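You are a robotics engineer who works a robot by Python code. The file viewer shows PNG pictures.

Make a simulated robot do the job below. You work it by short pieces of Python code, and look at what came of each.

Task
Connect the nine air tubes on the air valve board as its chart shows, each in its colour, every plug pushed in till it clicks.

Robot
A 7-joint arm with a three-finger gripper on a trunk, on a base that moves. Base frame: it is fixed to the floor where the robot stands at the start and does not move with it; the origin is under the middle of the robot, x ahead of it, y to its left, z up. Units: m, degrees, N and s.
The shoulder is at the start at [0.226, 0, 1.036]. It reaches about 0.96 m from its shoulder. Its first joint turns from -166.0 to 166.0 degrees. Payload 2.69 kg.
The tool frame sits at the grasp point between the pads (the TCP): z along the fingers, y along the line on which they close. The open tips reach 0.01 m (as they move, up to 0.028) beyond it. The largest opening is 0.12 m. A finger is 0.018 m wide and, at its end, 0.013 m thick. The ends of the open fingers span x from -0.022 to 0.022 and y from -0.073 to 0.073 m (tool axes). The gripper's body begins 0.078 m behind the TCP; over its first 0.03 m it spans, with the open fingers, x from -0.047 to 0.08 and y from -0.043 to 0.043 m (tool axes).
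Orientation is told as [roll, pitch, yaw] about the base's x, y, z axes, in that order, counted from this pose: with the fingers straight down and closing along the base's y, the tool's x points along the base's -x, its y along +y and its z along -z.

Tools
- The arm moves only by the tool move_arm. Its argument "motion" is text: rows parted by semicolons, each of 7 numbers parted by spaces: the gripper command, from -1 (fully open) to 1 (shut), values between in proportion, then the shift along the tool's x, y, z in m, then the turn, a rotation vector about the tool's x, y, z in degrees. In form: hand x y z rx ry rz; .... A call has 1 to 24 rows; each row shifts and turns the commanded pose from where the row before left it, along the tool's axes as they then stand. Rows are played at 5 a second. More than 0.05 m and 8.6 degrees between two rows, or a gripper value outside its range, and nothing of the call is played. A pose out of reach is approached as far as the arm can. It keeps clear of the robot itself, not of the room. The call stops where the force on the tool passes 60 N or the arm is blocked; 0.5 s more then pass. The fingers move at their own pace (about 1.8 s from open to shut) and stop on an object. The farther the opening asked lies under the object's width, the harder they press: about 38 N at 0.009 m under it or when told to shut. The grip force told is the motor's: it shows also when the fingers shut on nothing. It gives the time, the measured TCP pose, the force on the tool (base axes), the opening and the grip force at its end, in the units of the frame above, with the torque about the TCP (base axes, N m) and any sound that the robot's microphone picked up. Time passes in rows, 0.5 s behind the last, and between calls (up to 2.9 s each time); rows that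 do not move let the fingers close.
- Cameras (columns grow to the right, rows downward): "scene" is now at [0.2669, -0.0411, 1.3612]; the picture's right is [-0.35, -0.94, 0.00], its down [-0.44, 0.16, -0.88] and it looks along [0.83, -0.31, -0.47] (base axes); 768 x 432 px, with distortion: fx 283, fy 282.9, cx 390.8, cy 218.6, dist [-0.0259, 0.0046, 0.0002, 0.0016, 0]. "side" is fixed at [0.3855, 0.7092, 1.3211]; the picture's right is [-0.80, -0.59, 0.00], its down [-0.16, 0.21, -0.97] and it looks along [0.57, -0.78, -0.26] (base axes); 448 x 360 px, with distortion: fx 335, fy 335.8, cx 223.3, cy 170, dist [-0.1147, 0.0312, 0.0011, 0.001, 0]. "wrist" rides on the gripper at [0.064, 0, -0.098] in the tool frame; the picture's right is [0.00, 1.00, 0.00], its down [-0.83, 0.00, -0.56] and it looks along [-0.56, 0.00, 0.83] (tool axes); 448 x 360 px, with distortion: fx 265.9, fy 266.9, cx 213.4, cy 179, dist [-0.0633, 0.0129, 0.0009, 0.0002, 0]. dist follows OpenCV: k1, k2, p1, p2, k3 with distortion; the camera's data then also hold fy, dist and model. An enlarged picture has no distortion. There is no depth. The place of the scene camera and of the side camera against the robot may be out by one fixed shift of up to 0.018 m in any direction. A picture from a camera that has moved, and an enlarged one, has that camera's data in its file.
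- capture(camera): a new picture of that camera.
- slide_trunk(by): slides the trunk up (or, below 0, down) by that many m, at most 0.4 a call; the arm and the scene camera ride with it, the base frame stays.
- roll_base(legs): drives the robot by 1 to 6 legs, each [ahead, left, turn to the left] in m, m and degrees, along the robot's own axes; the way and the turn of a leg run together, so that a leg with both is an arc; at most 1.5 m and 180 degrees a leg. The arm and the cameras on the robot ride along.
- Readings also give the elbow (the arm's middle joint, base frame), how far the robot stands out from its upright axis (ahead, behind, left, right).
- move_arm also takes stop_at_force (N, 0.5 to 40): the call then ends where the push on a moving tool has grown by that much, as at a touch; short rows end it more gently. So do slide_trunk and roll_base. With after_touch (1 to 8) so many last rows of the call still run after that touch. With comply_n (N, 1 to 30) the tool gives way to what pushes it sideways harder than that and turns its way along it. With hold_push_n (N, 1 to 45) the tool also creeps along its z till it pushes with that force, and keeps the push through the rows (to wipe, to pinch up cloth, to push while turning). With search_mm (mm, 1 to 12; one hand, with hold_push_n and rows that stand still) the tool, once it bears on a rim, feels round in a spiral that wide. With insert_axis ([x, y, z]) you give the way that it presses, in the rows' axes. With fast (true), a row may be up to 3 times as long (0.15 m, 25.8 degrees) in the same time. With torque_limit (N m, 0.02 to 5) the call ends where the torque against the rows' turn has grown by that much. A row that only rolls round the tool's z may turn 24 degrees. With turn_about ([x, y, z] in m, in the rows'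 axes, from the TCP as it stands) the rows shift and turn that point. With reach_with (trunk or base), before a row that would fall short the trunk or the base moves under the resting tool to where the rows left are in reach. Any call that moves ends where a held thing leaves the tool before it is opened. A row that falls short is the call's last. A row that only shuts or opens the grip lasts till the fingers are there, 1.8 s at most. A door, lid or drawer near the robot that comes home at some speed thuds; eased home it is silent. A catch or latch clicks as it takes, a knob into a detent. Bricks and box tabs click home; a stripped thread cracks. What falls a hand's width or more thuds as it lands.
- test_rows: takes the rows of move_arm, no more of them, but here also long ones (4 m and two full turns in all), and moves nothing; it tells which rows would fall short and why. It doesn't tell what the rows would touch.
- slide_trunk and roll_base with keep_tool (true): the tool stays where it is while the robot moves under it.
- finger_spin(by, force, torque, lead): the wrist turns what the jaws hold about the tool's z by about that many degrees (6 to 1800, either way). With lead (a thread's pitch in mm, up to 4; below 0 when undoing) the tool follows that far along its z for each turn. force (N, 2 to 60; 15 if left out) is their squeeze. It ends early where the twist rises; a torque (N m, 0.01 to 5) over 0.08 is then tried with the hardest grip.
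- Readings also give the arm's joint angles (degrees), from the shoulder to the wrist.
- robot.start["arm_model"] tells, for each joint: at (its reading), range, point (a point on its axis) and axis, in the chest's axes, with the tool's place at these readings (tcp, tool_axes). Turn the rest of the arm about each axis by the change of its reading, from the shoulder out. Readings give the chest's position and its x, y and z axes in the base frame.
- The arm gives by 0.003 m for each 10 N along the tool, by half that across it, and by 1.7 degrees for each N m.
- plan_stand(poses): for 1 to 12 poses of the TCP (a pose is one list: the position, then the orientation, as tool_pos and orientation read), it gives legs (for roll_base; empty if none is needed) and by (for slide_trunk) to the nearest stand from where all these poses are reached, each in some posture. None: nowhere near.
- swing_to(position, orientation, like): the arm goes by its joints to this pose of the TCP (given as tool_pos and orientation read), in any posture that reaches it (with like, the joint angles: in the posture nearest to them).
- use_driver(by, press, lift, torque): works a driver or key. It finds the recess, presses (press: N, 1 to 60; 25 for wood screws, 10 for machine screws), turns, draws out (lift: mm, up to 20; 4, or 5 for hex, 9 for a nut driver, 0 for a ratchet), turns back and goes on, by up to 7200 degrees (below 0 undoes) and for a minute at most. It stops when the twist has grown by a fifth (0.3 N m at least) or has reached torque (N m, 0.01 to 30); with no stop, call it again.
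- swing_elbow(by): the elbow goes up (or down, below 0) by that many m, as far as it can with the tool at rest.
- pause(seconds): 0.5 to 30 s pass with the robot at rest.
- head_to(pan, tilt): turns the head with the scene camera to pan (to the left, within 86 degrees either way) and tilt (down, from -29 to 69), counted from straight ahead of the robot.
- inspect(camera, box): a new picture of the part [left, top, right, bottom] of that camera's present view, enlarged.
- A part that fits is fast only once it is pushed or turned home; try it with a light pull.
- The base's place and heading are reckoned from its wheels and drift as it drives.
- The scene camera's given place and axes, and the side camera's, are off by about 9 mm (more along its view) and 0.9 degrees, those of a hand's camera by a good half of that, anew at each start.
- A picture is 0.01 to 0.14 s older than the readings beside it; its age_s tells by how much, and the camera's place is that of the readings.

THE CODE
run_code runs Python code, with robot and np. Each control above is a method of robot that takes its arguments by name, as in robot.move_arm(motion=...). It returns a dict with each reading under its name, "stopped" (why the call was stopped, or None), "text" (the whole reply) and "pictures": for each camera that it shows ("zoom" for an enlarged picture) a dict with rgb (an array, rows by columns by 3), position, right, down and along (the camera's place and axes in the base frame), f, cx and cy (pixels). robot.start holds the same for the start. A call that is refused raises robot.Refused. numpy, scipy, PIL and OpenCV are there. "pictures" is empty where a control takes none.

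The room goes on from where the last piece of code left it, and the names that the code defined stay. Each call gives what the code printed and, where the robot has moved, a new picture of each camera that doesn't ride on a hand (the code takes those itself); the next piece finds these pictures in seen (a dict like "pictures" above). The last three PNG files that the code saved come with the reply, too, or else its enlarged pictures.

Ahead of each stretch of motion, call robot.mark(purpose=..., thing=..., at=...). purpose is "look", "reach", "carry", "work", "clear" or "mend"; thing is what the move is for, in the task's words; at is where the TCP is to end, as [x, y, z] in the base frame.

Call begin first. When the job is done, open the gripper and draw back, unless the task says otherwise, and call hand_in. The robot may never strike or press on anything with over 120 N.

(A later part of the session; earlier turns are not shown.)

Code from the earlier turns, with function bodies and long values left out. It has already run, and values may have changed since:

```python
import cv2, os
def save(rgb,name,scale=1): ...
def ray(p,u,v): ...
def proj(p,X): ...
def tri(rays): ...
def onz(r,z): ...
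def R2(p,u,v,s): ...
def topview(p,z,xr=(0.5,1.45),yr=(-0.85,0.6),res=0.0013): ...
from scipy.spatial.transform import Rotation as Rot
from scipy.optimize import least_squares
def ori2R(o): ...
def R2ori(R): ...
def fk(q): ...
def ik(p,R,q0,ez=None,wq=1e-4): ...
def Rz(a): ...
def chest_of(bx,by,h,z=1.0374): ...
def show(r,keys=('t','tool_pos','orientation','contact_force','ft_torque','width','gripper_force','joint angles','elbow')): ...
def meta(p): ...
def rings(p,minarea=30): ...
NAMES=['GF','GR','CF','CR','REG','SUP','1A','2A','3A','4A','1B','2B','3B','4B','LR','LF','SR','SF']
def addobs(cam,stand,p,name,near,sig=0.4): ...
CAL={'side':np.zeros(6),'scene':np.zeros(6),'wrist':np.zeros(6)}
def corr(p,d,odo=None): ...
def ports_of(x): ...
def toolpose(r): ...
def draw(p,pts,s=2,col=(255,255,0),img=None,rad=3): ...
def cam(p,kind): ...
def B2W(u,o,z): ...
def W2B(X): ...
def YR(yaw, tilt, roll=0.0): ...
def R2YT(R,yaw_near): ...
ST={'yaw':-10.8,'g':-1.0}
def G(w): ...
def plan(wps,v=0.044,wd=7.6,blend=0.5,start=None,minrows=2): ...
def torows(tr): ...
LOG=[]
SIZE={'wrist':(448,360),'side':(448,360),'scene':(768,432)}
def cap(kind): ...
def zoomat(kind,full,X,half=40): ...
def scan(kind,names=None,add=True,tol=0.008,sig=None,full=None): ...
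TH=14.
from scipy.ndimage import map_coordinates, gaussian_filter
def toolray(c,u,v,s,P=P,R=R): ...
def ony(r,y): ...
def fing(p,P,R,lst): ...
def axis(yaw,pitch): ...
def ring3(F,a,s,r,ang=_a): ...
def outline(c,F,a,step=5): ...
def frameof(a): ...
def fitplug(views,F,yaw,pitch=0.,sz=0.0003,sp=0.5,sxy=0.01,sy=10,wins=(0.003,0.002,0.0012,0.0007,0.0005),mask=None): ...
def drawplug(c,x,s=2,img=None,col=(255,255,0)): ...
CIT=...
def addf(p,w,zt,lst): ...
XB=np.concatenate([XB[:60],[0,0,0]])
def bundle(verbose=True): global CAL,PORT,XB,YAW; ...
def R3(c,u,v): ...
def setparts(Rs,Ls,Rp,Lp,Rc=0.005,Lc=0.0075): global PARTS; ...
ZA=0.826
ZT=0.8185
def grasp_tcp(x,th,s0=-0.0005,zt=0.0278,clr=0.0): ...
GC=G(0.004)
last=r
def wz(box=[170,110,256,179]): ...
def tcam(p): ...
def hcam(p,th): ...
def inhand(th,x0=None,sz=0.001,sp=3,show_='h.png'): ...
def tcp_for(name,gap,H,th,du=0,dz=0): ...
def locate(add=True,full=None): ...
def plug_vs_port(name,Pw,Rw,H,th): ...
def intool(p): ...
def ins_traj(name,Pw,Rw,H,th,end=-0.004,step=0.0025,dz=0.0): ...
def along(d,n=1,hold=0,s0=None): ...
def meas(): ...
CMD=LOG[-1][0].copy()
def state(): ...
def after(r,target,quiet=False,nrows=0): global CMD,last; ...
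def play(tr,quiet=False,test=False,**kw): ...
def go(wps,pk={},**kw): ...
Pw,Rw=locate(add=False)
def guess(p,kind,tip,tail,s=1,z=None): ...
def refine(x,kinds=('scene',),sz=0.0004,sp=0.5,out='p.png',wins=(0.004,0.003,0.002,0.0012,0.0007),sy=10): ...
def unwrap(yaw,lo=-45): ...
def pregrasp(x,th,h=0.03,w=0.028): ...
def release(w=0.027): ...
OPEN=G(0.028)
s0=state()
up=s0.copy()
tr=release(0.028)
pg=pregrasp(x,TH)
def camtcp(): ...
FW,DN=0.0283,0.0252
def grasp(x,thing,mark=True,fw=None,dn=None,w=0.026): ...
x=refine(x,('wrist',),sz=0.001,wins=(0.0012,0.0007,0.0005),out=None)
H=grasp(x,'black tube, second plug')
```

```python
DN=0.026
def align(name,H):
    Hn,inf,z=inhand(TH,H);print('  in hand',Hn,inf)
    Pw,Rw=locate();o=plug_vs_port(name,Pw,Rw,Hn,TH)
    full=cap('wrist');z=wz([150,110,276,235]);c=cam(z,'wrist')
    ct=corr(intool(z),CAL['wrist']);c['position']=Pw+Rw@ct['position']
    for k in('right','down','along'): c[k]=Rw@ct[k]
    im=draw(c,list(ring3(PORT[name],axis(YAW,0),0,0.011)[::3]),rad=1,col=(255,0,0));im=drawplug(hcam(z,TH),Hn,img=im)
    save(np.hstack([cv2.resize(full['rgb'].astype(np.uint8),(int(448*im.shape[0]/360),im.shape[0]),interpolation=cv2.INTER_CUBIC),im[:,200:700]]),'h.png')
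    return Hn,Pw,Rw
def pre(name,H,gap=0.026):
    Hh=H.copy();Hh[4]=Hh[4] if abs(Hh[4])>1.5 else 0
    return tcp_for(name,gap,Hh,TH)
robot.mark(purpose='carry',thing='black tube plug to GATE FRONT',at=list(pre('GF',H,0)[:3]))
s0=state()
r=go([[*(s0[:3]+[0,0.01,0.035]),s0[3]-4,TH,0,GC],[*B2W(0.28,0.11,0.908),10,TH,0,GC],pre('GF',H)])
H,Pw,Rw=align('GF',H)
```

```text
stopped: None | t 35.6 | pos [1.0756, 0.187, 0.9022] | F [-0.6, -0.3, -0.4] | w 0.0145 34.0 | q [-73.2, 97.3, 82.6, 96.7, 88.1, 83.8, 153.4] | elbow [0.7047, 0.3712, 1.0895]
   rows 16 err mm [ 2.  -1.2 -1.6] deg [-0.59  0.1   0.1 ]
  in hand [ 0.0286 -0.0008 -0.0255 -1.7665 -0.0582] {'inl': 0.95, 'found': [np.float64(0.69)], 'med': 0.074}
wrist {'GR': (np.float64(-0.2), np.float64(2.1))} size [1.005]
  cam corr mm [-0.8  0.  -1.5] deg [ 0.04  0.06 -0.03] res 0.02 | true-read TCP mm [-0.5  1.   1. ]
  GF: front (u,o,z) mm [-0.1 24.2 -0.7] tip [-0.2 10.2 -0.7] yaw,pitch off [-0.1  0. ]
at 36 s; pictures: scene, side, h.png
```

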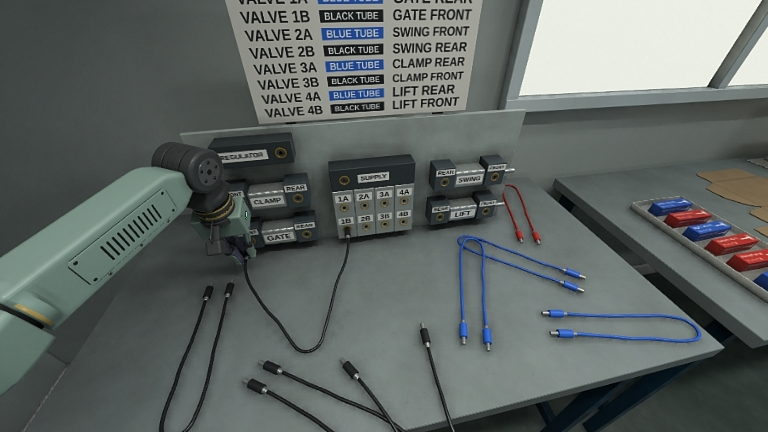

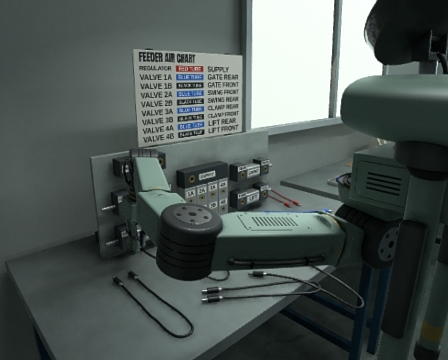

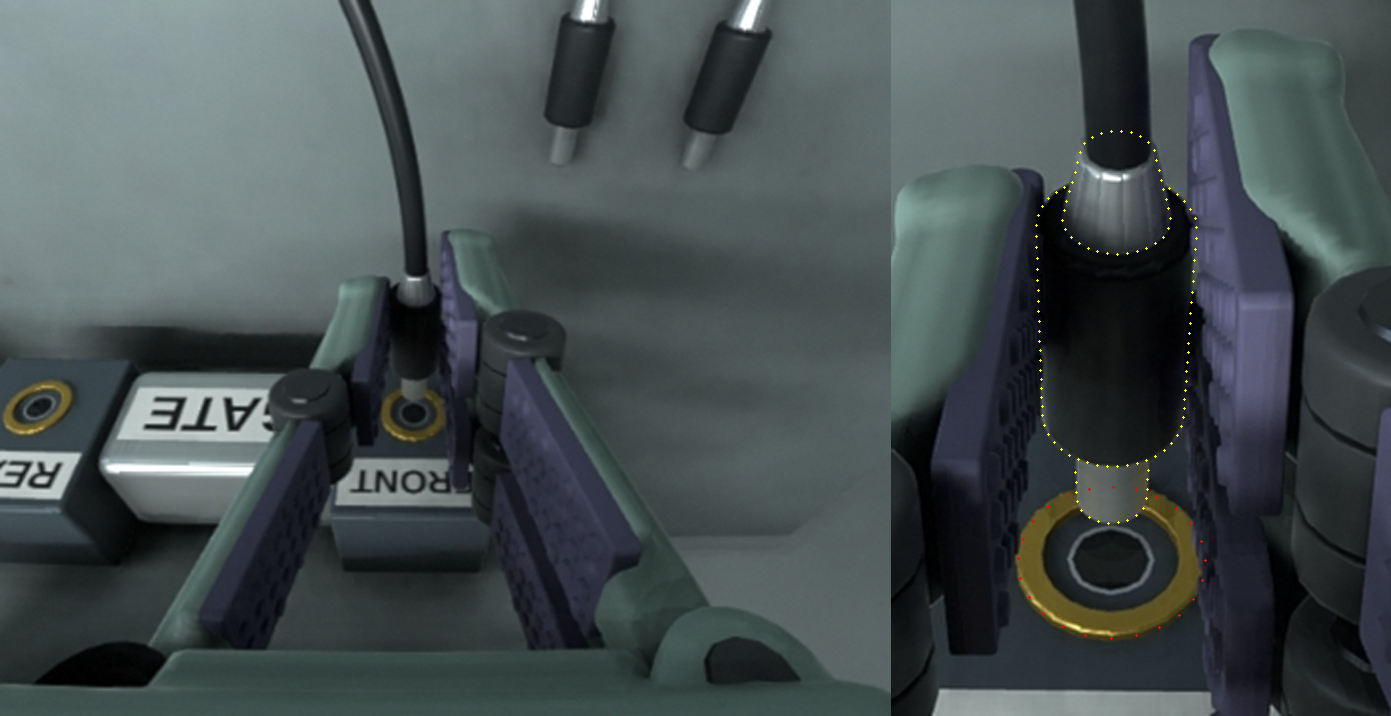

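```python
a=robot.inspect(camera='side',box=[190,220,390,345])['pictures']['zoom']
b=robot.inspect(camera='scene',box=[230,300,480,432])['pictures']['zoom']
save(a['rgb'],'a.png',2.5);save(b['rgb'],'b.png',1.3)
def topv(p,kind,ur=(0.62,-0.66),orr=(-0.08,0.55),res=0.0011,z=None):
    us=np.arange(ur[0],ur[1],-res);os_=np.arange(orr[0],orr[1],res);O,U=np.meshgrid(os_,us,indexing='ij')
    Pp=np.array([XB[0],XB[1],0])+np.stack([-O,U,np.zeros_like(O)],-1).reshape(-1,3)@Rz(YAW).T+[0,0,(ZT+0.004) if z is None else z]
    c=cam(p,kind);uv=proj(c,Pp).reshape(*O.shape,2).astype(np.float32)
    uv[((Pp-c['position'])@c['along']).reshape(O.shape)<0.03]=-10
    im=cv2.remap(np.ascontiguousarray(p['rgb']).astype(np.uint8),uv[...,0],uv[...,1],cv2.INTER_CUBIC)
    for o in np.arange(np.ceil(orr[0]*10)/10,orr[1],0.1):
        r_=int((o-orr[0])/res);cv2.putText(im,f'{o:.1f}',(2,r_+4),0,0.4,(255,255,0),1)
        for u in np.arange(np.floor(ur[0]*10)/10,ur[1],-0.1): cv2.circle(im,(int((ur[0]-u)/res),r_),1,(255,255,0),-1)
    for u in np.arange(np.floor(ur[0]*10)/10,ur[1],-0.1): cv2.putText(im,f'{u:.1f}',(int((ur[0]-u)/res)-12,12),0,0.4,(255,255,0),1)
    return im
save(np.vstack([topv(seen['scene'],'scene'),topv(seen['side'],'side',orr=(0.1,0.6))]),'c.png')
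```

```text
at 36 s; pictures: a.png, b.png, c.png
```

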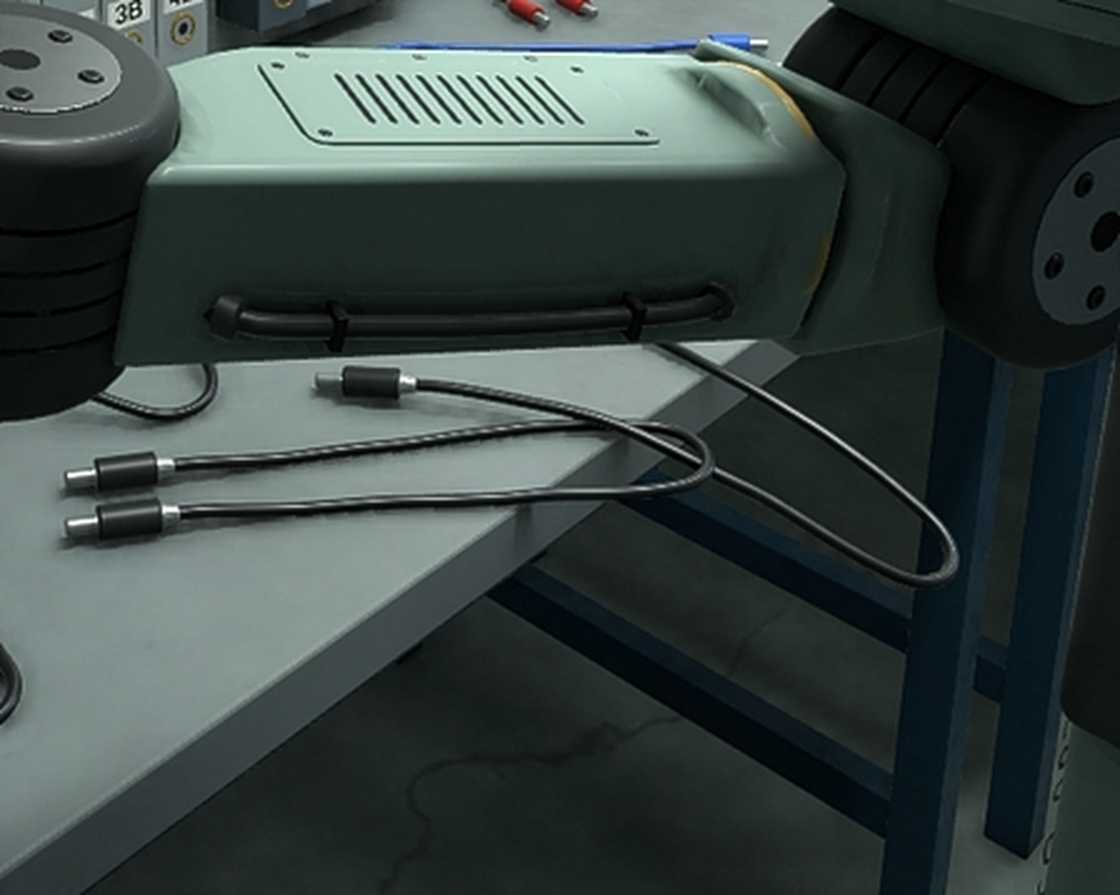

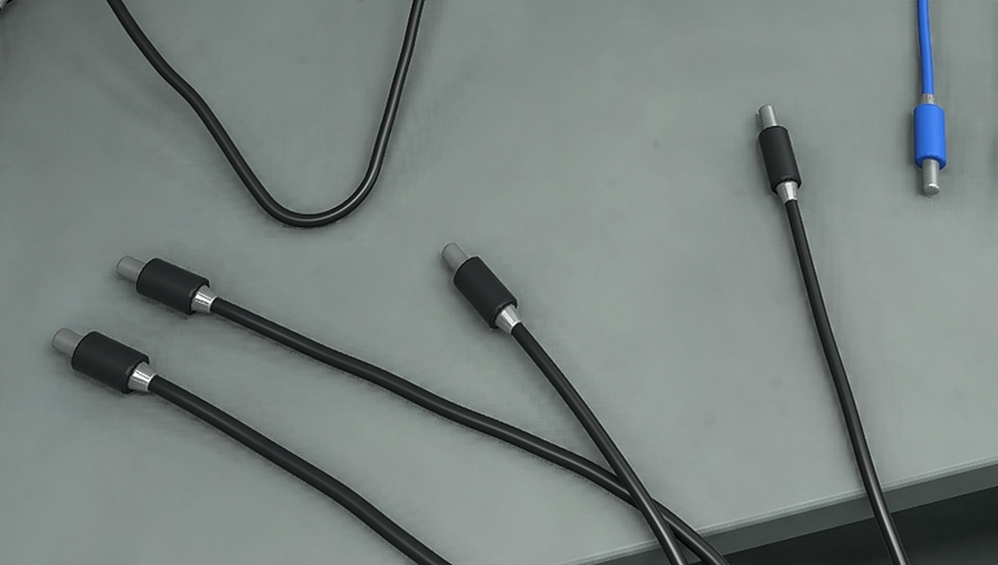

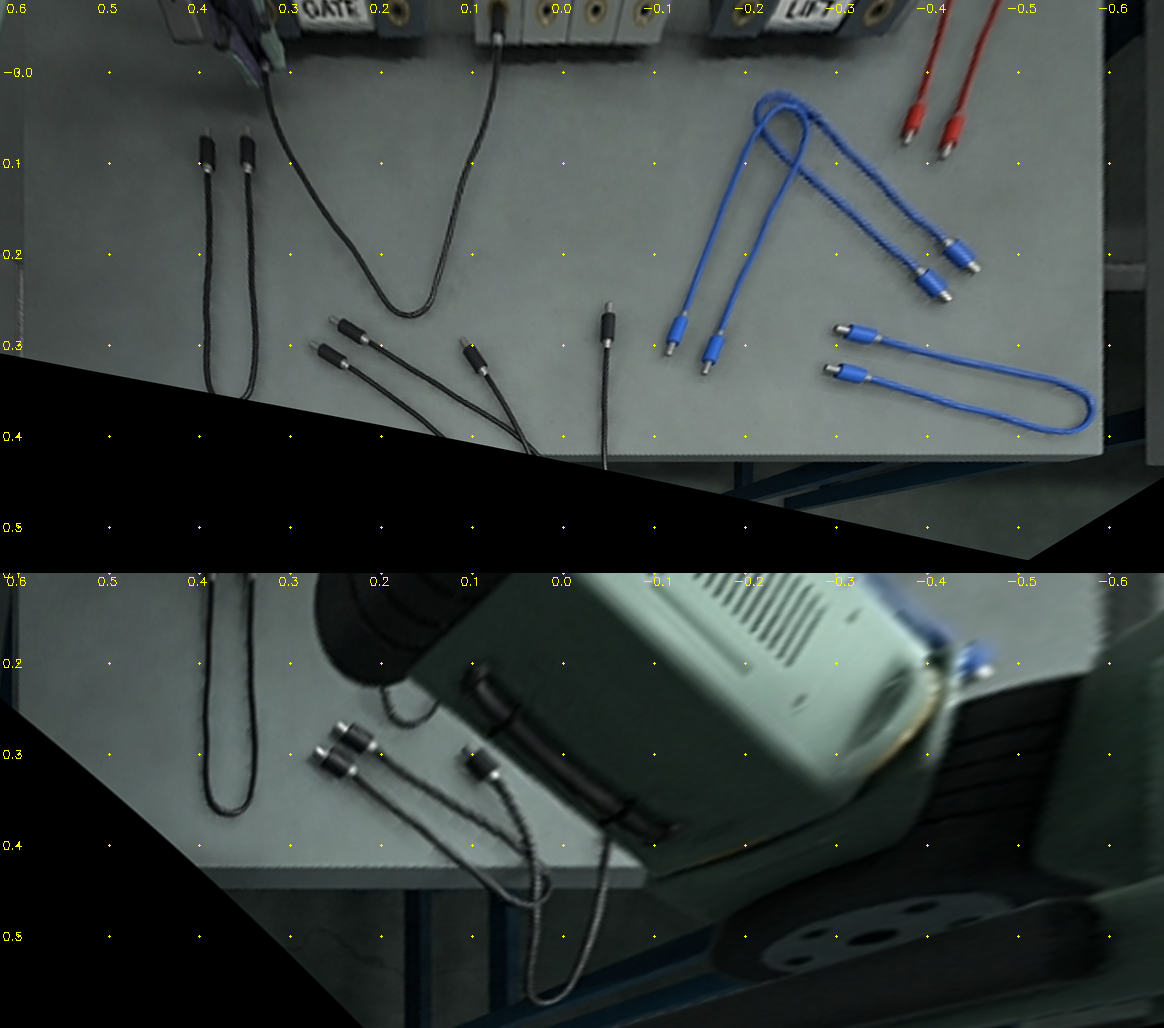

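```python
def insert(name,H,Pw,Rw,thing,end=-0.005,f=28):
    robot.mark(purpose='work',thing=thing,at=list(pre(name,H,0)[:3]))
    tr=ins_traj(name,Pw,Rw,H,TH,end=end,step=0.003)
    r=play(tr,stop_at_force=f)
    return r,('snap' in r['text'] or 'click' in r['text'])
def pull(name,H,d=-0.008):
    r=play(along(d,2,2))
    Hn,inf,z=inhand(TH,H,show_=None)
    Pw,Rw=locate(add=False);o=plug_vs_port(name,Pw,Rw,H,TH)
    save(z['rgb'],'h.png',1.3)
    return o
r,ok=insert('GF',H,Pw,Rw,'black tube plug into GATE FRONT')
if ok and not r['stopped']: pull('GF',H)
```

```text
stopped: None | t 38.0 | pos [1.0993, 0.1834, 0.9037] | F [-11.3, 0.4, 1.2] | w 0.0145 33.8 | q [-68.9, 97.5, 83.4, 90.4, 87.9, 84.3, 155.4] | elbow [0.7252, 0.3603, 1.0875]
   > heard: snap
   rows 10 err mm [-4.6  0.5 -0.3] deg [-0.17 -0.7  -0.1 ]
stopped: None | t 38.9 | pos [1.0995, 0.1823, 0.9043] | F [9.9, -1.6, -1.5] | w 0.0145 34.1 | q [-70.0, 97.3, 83.2, 92.1, 88.7, 83.2, 154.5] | elbow [0.723, 0.3613, 1.0853]
   > mean force: [9.81, -0.86, -0.79]
   rows 4 err mm [ 3.5 -2.   0.3] deg [-0.14  0.7   0.  ]
wrist {} size []
  cam corr mm [0. 0. 0.] deg [0. 0. 0.] res None | true-read TCP mm [-0.1  0.9  1.2]
  GF: front (u,o,z) mm [-0.4 -0.8  1.9] tip [ -0.4 -14.8   2.1] yaw,pitch off [0.1 0.7]
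at 39 s; pictures: scene, side, h.png
```

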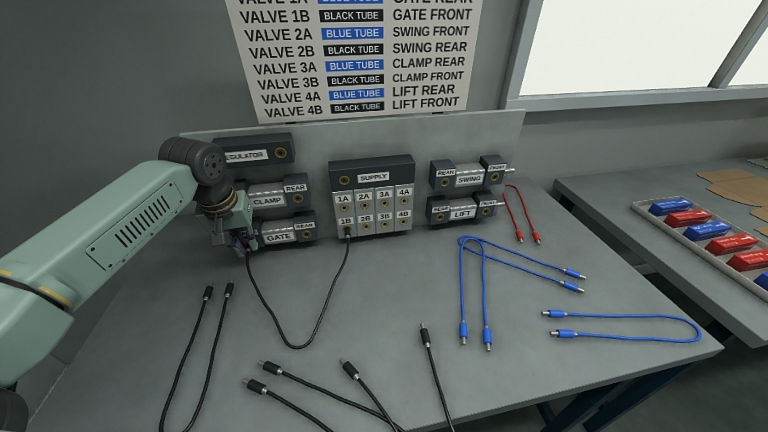

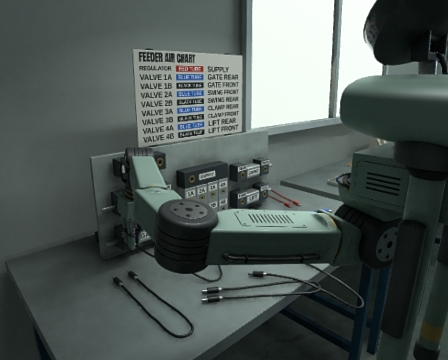

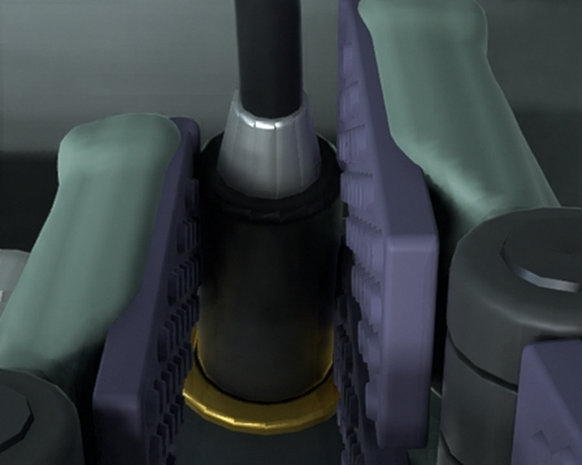

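```python
def letgo(thing,w=0.028,back=0.011,upz=0.034):
    s0=state();a=s0.copy();a[6]=G(w);a[:3]+=Rz(YAW)@[0.0015,0,0]
    up=a.copy();up[:3]+=Rz(YAW)@[-back,0,upz]
    robot.mark(purpose='clear',thing=thing,at=list(up[:3]))
    return play(np.vstack([s0,a,plan([up],start=a,v=0.025)[1:]]))
r=letgo('black tube plug in GATE FRONT')
robot.mark(purpose='look',thing='missing blue tube',at=list(state()[:3]))
r=robot.head_to(pan=-12,tilt=66);last=r
p=cap('scene');Hd1=p
save(np.clip((p['rgb']/255.)**0.6*255,0,255),'a.png',1.8)
```

```text
stopped: None | t 40.0 | pos [1.0862, 0.1847, 0.9387] | F [0.4, 0.6, 0.9] | w 0.0285 0.1 | q [-71.2, 100.0, 80.5, 92.8, 85.8, 86.1, 154.5] | elbow [0.7156, 0.3661, 1.1047]
   rows 3 err mm [-0.5 -1.2  0.7] deg [-0.09  0.2   0.19]
at 41 s; pictures: scene, side, a.png
```

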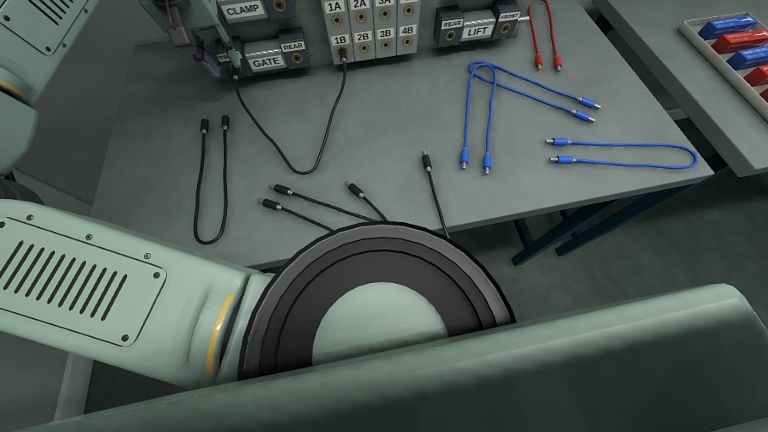

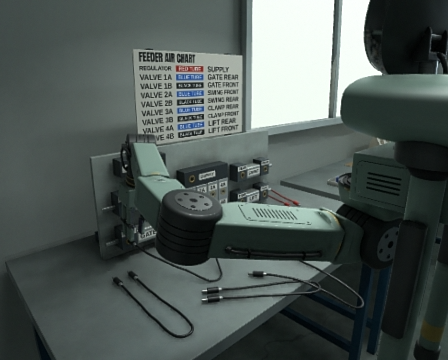

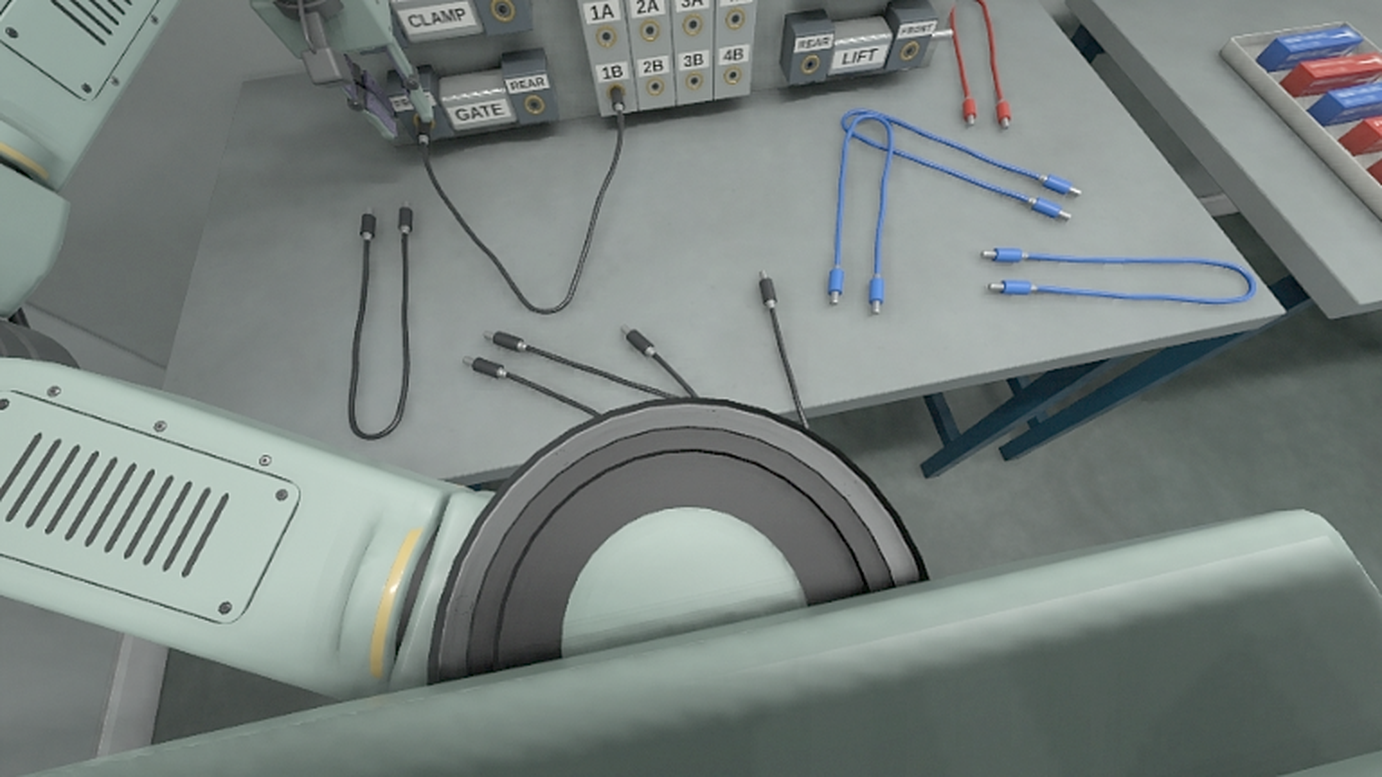

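```python
c=cam(Hd1,'scene')
for uv in ((168,650),(152,755)): X=onz(R2(c,*uv,1.8),0.0);print('left wall foot',X,W2B(X))
x=guess(Hd1,'scene',(487,335),(528,348),1.8);x=refine(x,('scene','side'),out='p0.png')
r=robot.head_to(pan=-12,tilt=47);last=r
robot.mark(purpose='reach',thing='second black tube, first plug',at=list(grasp_tcp(x,TH)))
r=go([[*B2W(0.27,0.16,0.945),10,TH,0,OPEN],pregrasp(x,TH)])
x=refine(x,('wrist',),sz=0.001,wins=(0.003,0.002,0.0012,0.0007,0.0005))
save(cap('wrist')['rgb'],'a.png',2)
```

```text
left wall foot [0.9051 1.2769 0.    ] [1.342  0.4117 0.    ]
left wall foot [0.6953 1.3059 0.    ] [1.3337 0.6232 0.    ]
  plug [ 0.8404  0.1742  0.8267 48.0547 -0.0639] board(u,o) [0.2451 0.2815] {'inl': 0.82, 'found': [np.float64(0.97), np.float64(0.95)], 'med': 0.101} moved mm [0.8 0.9 0.7]
stopped: None | t 45.0 | pos [0.8205, 0.1545, 0.8822] | F [-0.9, 0.1, 0.4] | w 0.0285 0.0 | q [-94.2, 106.4, 79.1, 144.7, 84.6, 87.8, 69.2] | elbow [0.5853, 0.4078, 1.1443]
   rows 10 err mm [-0.8  1.6  1.4] deg [-0.08 -0.2   0.29]
  plug [ 0.841   0.1748  0.8267 49.3863 -0.0678] board(u,o) [0.2458 0.281 ] {'inl': 0.84, 'found': [np.float64(0.55)], 'med': 0.128} moved mm [ 0.6  0.6 -0. ]
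at 45 s; pictures: scene, side, p0.png, p.png, a.png
```

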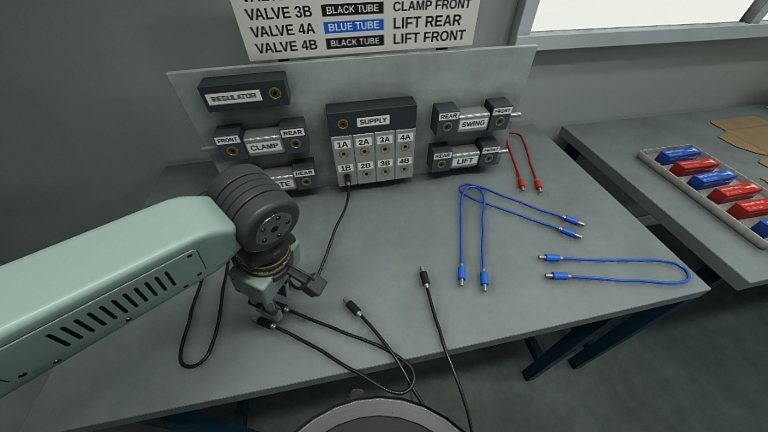

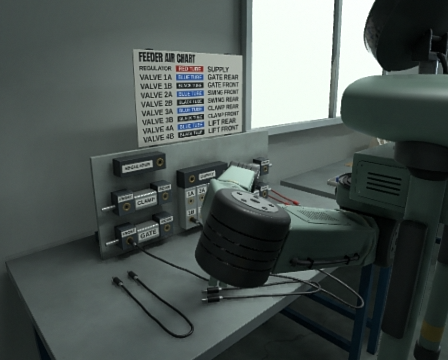

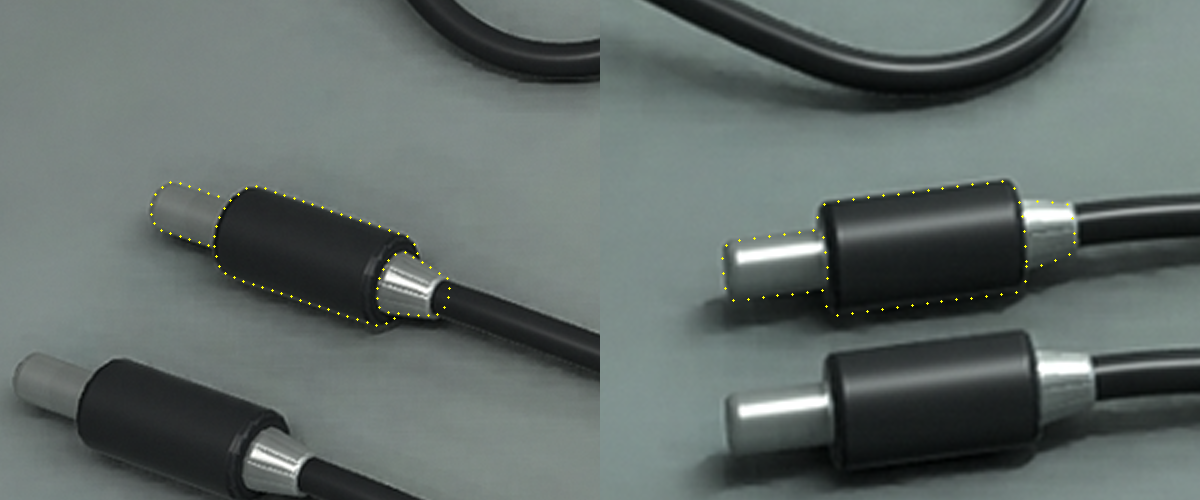

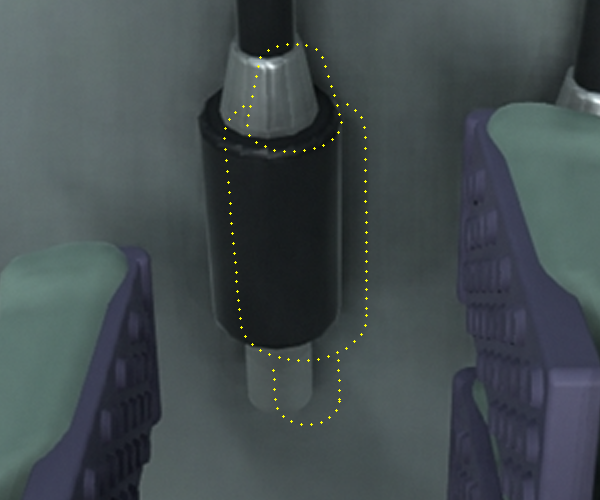

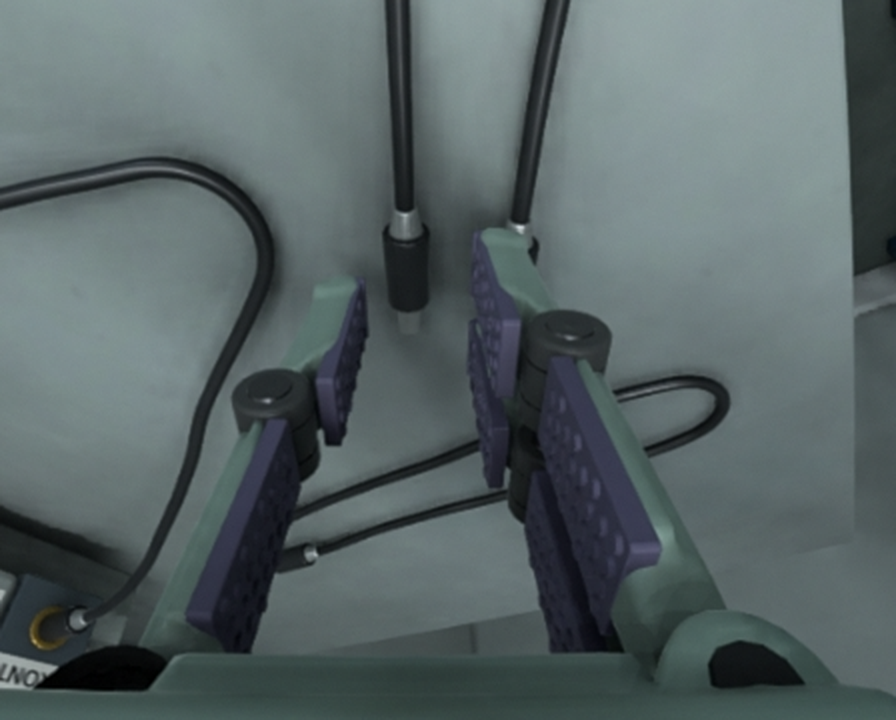

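```python
def coarse(c,x,rng=0.007,yaws=(-8,-4,0,4,8)):
    ims=[gaussian_filter(np.log(c['rgb'][...,ch].astype(float)+20),1.5) for ch in range(3)]
    gs=[np.gradient(im) for im in ims]
    best=(-1,x)
    for dy in yaws:
        a=axis(x[3]+dy,x[4]);F=x[:3]-axis(*x[3:])*0.011+a*0.011
        X,N,part=outline(c,F,a,step=6)
        for dx in np.arange(-rng,rng+1e-9,0.0005):
            D=np.array([[dx,dyy,0] for dyy in np.arange(-rng,rng+1e-9,0.0005)])
            uv=proj(c,(X[None]+D[:,None]).reshape(-1,3)).reshape(len(D),-1,2)
            ui=np.clip(np.round(uv[...,0]).astype(int),0,ims[0].shape[1]-1);vi=np.clip(np.round(uv[...,1]).astype(int),0,ims[0].shape[0]-1)
            g=np.sqrt(sum((gy[vi,ui]*N[:,1]+gx[vi,ui]*N[:,0])**2 for gy,gx in gs))
            sc_=np.sqrt(np.minimum(g,0.25)).mean(1);j=sc_.argmax()
            if sc_[j]>best[0]: best=(sc_[j],np.array([*(F+D[j]),x[3]+dy,x[4]]))
    return best[1]
def refine(x,kinds=('scene',),sz=0.0004,sp=0.5,out='p.png',wins=(0.0015,0.001,0.0007,0.0005),sy=10,rng=0.007,yaws=(-8,-4,0,4,8)):
    vs=[]
    for k in kinds:
        full=cap(k);c=cam(full,k);M=x[:3]-axis(*x[3:])*0.011
        dep=(M-c['position'])@c['along']
        vs.append(cam(zoomat(k,full,M,half=max(SIZE[k][0]/12,0.05/dep*c['f'])),k))
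    x1=coarse(vs[0],x,rng,yaws) if rng else x
    y,inf=fitplug(vs,x1[:3],x1[3],x1[4],sz=sz,sp=sp,wins=wins,sy=sy)
    ims=[]
    for v in vs:
        s=max(1,int(round(9000/(v['f']/((y[:3]-v['position'])@v['along']))*0.8)));im=drawplug(v,y,s=s)
        u,w_=(proj(v,y[:3]-axis(*y[3:])*0.011)[0]+.5)*s;pad=np.pad(im,((250,250),(300,300),(0,0)))
        ims.append(pad[int(np.clip(w_,0,im.shape[0])):,int(np.clip(u,0,im.shape[1])):][:500,:600])
    if out: save(np.hstack(ims),out)
    inf['ok']=bool(inf['inl']>0.8 and min(inf['found'])>0.7)
    print('  plug',y,'board(u,o)',W2B(y[:3])[:2],inf,'moved mm',np.round((y-x)[:3]*1000,1))
    global FIT;FIT=inf
    return y
x[2]=ZA
x=refine(x,('wrist',),sz=0.001)
s0=camtcp();g=x[:3]+Rz(x[3])@[-FW,0,DN]
print(robot.test_rows(motion='; '.join(torows(plan([[*g,x[3],TH,0,OPEN]],start=s0))))['text'])
```

```text
plug [ 0.8426  0.1718  0.8258 48.1838 -0.0925] board(u,o) [0.2432 0.2789] {'inl': 0.88, 'found': [np.float64(0.97)], 'med': 0.086, 'ok': True} moved mm [ 1.6 -3.  -0.2]
every row is in reach
at 45 s; pictures: scene, side, p.png
```

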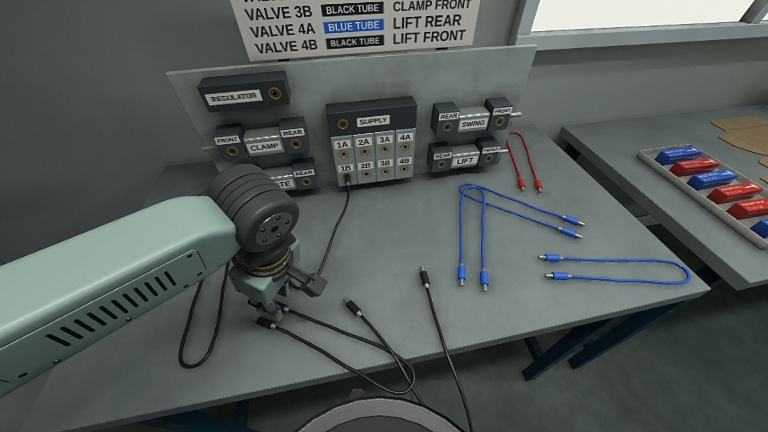

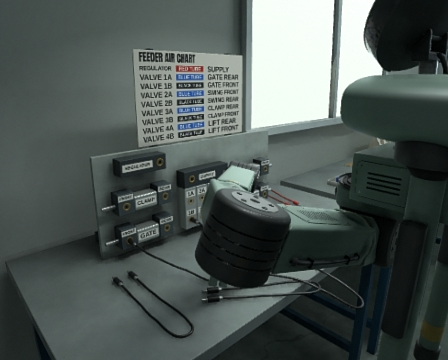

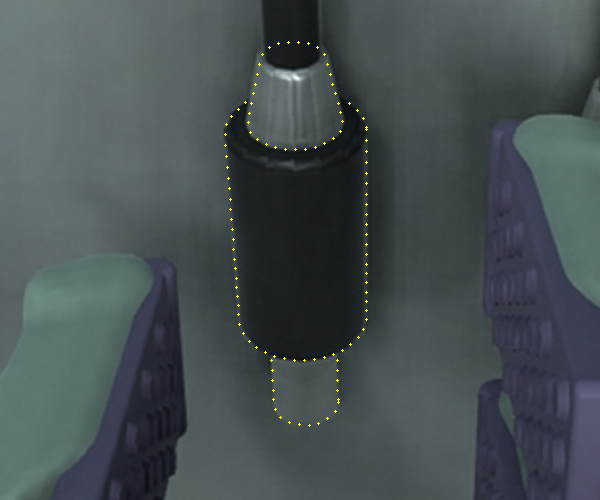

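```python
H=grasp(x,'second black tube, first plug',w=0.023)
assert 0.0125<last['width']<0.016
robot.mark(purpose='carry',thing='black tube plug to VALVE 3B',at=list(pre('3B',H,0)[:3]))
s0=state()
r=go([[*(s0[:3]+[0.008,0.004,0.04]),s0[3]-2,TH,0,GC],[*B2W(0.19,0.15,0.905),25,TH,0,GC],[*B2W(0.0,0.105,0.908),-5,TH,0,GC],pre('3B',H)],pk=dict(v=0.032))
H,Pw,Rw=align('3B',H)
```

```text
cam-implied minus cmd mm [-0.5 -1.   1.2]
stopped: None | t 47.0 | pos [0.8244, 0.1512, 0.8519] | F [-1.6, 0.8, 1.6] | w 0.0142 31.9 | q [-92.7, 104.9, 85.1, 145.5, 90.5, 85.6, 67.1] | elbow [0.594, 0.4135, 1.1321]
   > mean force: [-0.91, 0.63, 3.1]
   rows 6 err mm [0.6 0.4 0. ] deg [-0.13  0.09 -0.19]
  in hand [ 0.0281 -0.0002 -0.0262  0.1347 -0.0557] {'inl': 0.89, 'found': [np.float64(0.66)], 'med': 0.074}
stopped: None | t 50.5 | pos [1.0173, -0.1323, 0.9005] | F [-1.5, -0.1, -0.3] | w 0.0142 31.6 | q [-40.6, 103.9, 87.5, 104.0, 88.6, 82.9, 115.2] | elbow [0.8322, 0.218, 1.1263]
   rows 15 err mm [ 0.3 -1.8 -4.1] deg [-0.27  0.1  -0.1 ]
  in hand [ 0.0283 -0.     -0.0263  0.4356  0.1084] {'inl': 0.89, 'found': [np.float64(0.68)], 'med': 0.082}
wrist {} size []
  cam corr mm [0. 0. 0.] deg [0. 0. 0.] res None | true-read TCP mm [0.4 2.  0.8]
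  3B: front (u,o,z) mm [ 0.3 25.1 -3.4] tip [ 0.3 11.1 -3.3] yaw,pitch off [0.2 0.3]
at 51 s; pictures: scene, side, h.png
```

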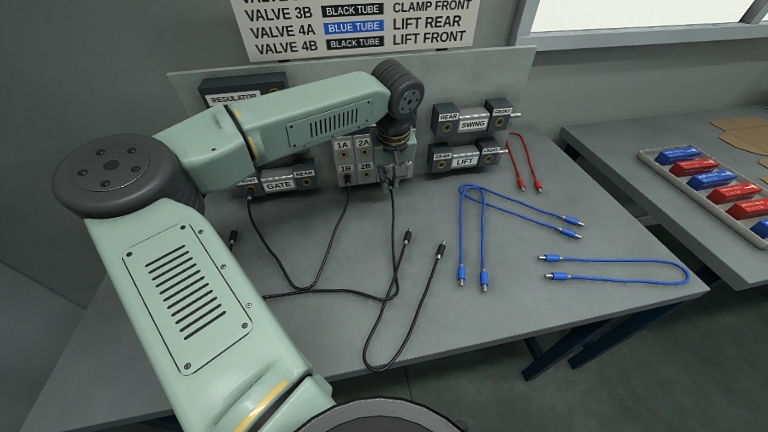

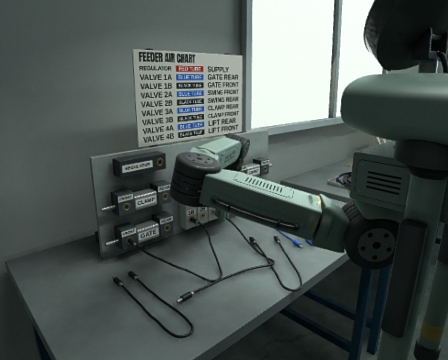

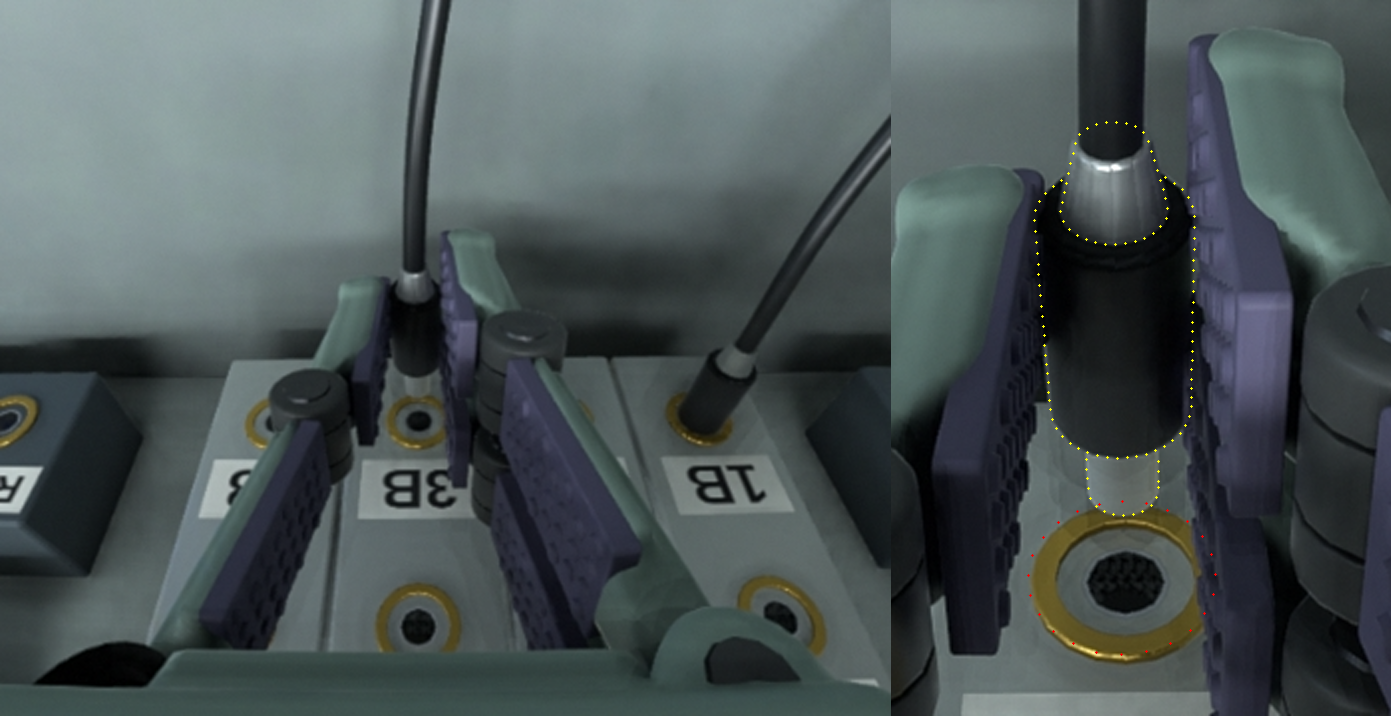

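```python
RR,RH=0.0109,0.0005
def gold(rgb):
    f=rgb.astype(float);return gaussian_filter((np.minimum(f[...,0],f[...,1]*1.3)-f[...,2])/(f.sum(2)/3+25),0.8)
def ringmodel(c,X,ang):
    n=Rz(YAW)@[1,0,0];l=Rz(YAW)@[0,1,0]
    rad=np.outer(np.cos(ang),l)+np.outer(np.sin(ang),[0,0,1]);tan=np.outer(-np.sin(ang),l)+np.outer(np.cos(ang),[0,0,1])
    C=X+RR*rad;uv=proj(c,C);T=proj(c,C+tan*1e-4)-uv;T/=np.linalg.norm(T,axis=1)[:,None];N=np.stack([T[:,1],-T[:,0]],1)
    N*=np.sign(((proj(c,C+rad*1e-4)-uv)*N).sum(1))[:,None]
    sg=np.sign(((proj(c,C+n*1e-4)-uv)*N).sum(1))
    return C+np.outer(sg,n)*RH,N
def shiftcam(q,d):
    q=dict(q);Rr=Rot.from_rotvec(d[3:]).as_matrix();q['position']=q['position']+d[:3]
    for k in('right','down','along'): q[k]=Rr@q[k]
    return q
def locate(add=False,full=None,spos=0.001):
    full=cap('wrist') if full is None else full;c0=cam(full,'wrist');V=[]
    for n in NAMES:
        X=PORT[n];dep=(X-c0['position'])@c0['along']
        if dep<0.05 or dep>0.35: continue
        u,v=proj(c0,X)[0]
        if not(0<u<448 and 0<v<330): continue
        z=cam(zoomat('wrist',full,X,half=max(38,0.02/dep*c0['f'])),'wrist');g=gold(z['rgb'])
        if (g>0.35).sum()>150: V.append((n,z,g,z['f']/dep))
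    d=np.zeros(6);ang=np.linspace(0,2*np.pi,60,endpoint=False);cnt={}
    for win in (0.004,0.002,0.001,0.0006):
        D=[]
        for n,z,g,pxm in V:
            q=shiftcam(z,d);C,N=ringmodel(q,PORT[n],ang);uv=proj(q,C)
            t=np.arange(-win*pxm-6,win*pxm+6,0.25);pp=uv[:,None]+N[:,None]*t[None,:,None]
            pr=map_coordinates(g,[pp[...,1],pp[...,0]],order=1,mode='constant',cval=np.nan)
            T=[];ok=[]
            for i in range(len(ang)):
                p_=pr[i];k=np.where(p_>0.35)[0]
                if np.isnan(p_).any() or len(k)<8 or k[-1]>len(t)-14: ok.append(False);T.append(0);continue
                j=k[-1];hi=np.median(p_[max(0,j-16):max(1,j-4)]);lo=np.median(p_[j+8:j+20]);lev=(hi+lo)/2
                kk=np.where(p_[:j+10]>lev)[0]
                if len(kk)==0: ok.append(False);T.append(0);continue
                tt=t[kk[-1]]+0.125;ok.append(abs(tt)<win*pxm);T.append(tt)
            ok=np.array(ok);cnt[n]=int(ok.sum())
            if ok.sum()>=8: D.append((z,C[ok],N[ok],(uv+N*np.array(T)[:,None])[ok],pxm))
        if not D: break
        def f0(d): return np.concatenate([((proj(shiftcam(z,d),C)-T)*N).sum(1)/pxm/(win/5) for z,C,N,T,pxm in D])
        def f(d):
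            e=f0(d);return np.concatenate([np.sign(e)*np.sqrt(np.log1p(e*e))*0.5,d[:3]/spos,d[3:]/0.002])
        d=least_squares(f,d,x_scale=1e-3).x
    Rc=np.stack([c0['right'],c0['down'],c0['along']],1)
    ct=corr(intool(full),CAL['wrist']);Rt=np.stack([ct['right'],ct['down'],ct['along']],1)
    Rw=Rot.from_rotvec(d[3:]).as_matrix()@Rc@Rt.T;Pw=c0['position']+d[:3]-Rw@ct['position']
    P,R=toolpose(last);CIT.append(R.T@(full['position']-P))
    print('  rings',cnt,'cam corr mm',np.round(d[:3]*1000,1),'deg',np.round(np.degrees(d[3:]),2),'med res mm',round(float(np.median(abs(f0(d))))*0.12,3) if D else None,'| true-read mm',np.round((Pw-P)*1000,1))
    return Pw,Rw
H,Pw,Rw=align('3B',H)
```

```text
in hand [ 0.0284  0.     -0.0264  0.4085  0.1584] {'inl': 0.9, 'found': [np.float64(0.67)], 'med': 0.076}
  rings {'1A': 38, '3A': 41, '1B': 43, '2B': 9, '3B': 44, '4B': 23, 'LR': 32} cam corr mm [-0.5 -0.1 -0.5] deg [ 0.    0.04 -0.06] med res mm 0.088 | true-read mm [-0.3  1.8  0.2]
  3B: front (u,o,z) mm [-0.  25.6 -4. ] tip [-0.  11.6 -3.9] yaw,pitch off [0.1 0.3]
at 51 s; pictures: h.png
```

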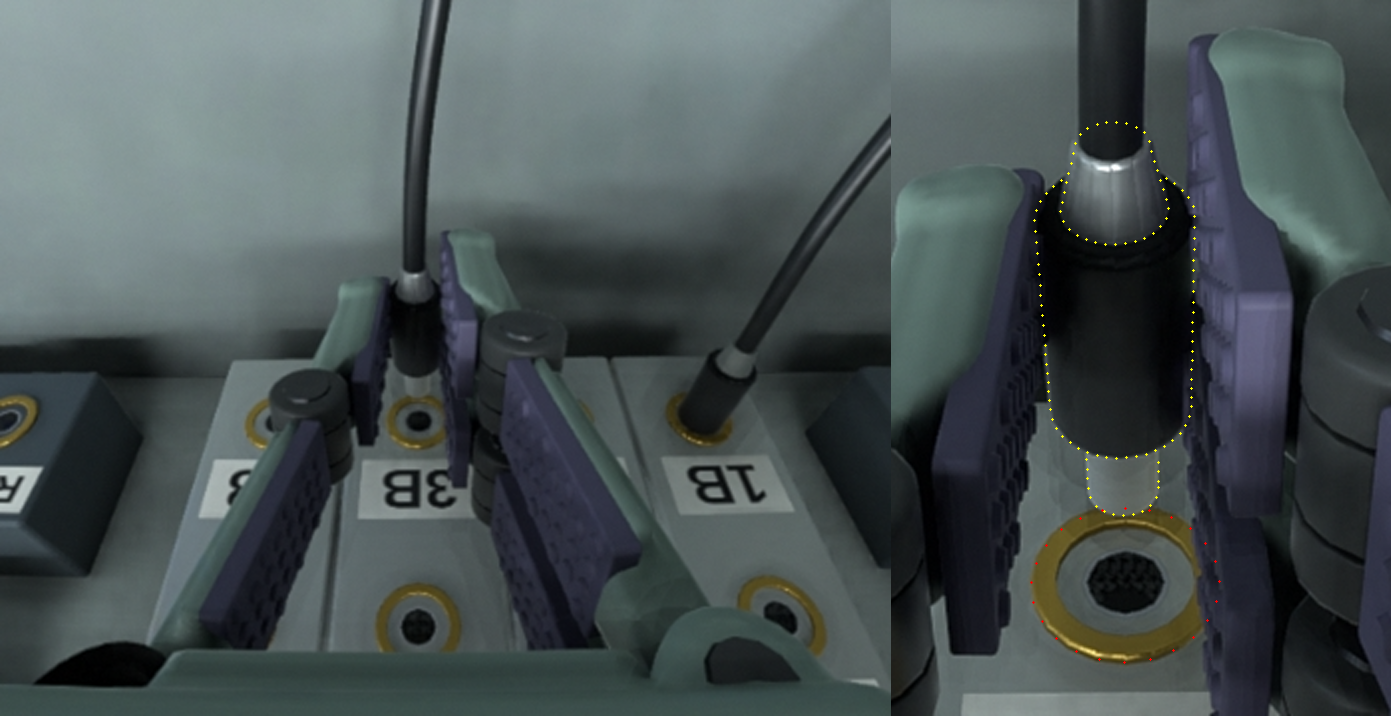

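```python
r,ok=insert('3B',H,Pw,Rw,'black tube plug into VALVE 3B')
if ok and not r['stopped']: o=pull('3B',H,-0.007)
save(np.vstack([topv(cap('scene'),'scene',orr=(-0.05,0.45)),topv(cap('side'),'side',orr=(0.0,0.45))]),'c.png')
```

```text
stopped: None | t 53.2 | pos [1.0426, -0.1361, 0.9068] | F [-13.5, 4.9, -1.7] | w 0.0142 31.8 | q [-37.5, 103.7, 88.1, 96.6, 87.3, 84.1, 119.7] | elbow [0.8407, 0.1994, 1.127]
   > heard: snap
   rows 10 err mm [-4.7 -0.2  2. ] deg [ 0.08 -1.2   0.2 ]
stopped: None | t 54.1 | pos [1.0417, -0.1363, 0.9064] | F [4.7, -2.1, -2.6] | w 0.0142 32.1 | q [-38.3, 103.8, 88.0, 98.0, 88.1, 83.3, 119.0] | elbow [0.8376, 0.204, 1.1255]
   > mean force: [3.97, -2.1, -2.63]
   rows 4 err mm [ 1.3 -1.6  1.6] deg [-0.04 -0.3   0.1 ]
  rings {'1A': 60, '3A': 60, '4A': 25, '1B': 44, '2B': 34, '3B': 18, '4B': 56} cam corr mm [-0.6  1.3  0.9] deg [ 0.   -0.06  0.06] med res mm 0.096 | true-read mm [ 1.3  1.1 -1.5]
  3B: front (u,o,z) mm [ 0.  -0.6 -0.1] tip [  0.1 -14.6  -0.1] yaw,pitch off [ 0.2 -0.1]
at 54 s; pictures: scene, side, h.png, c.png
```

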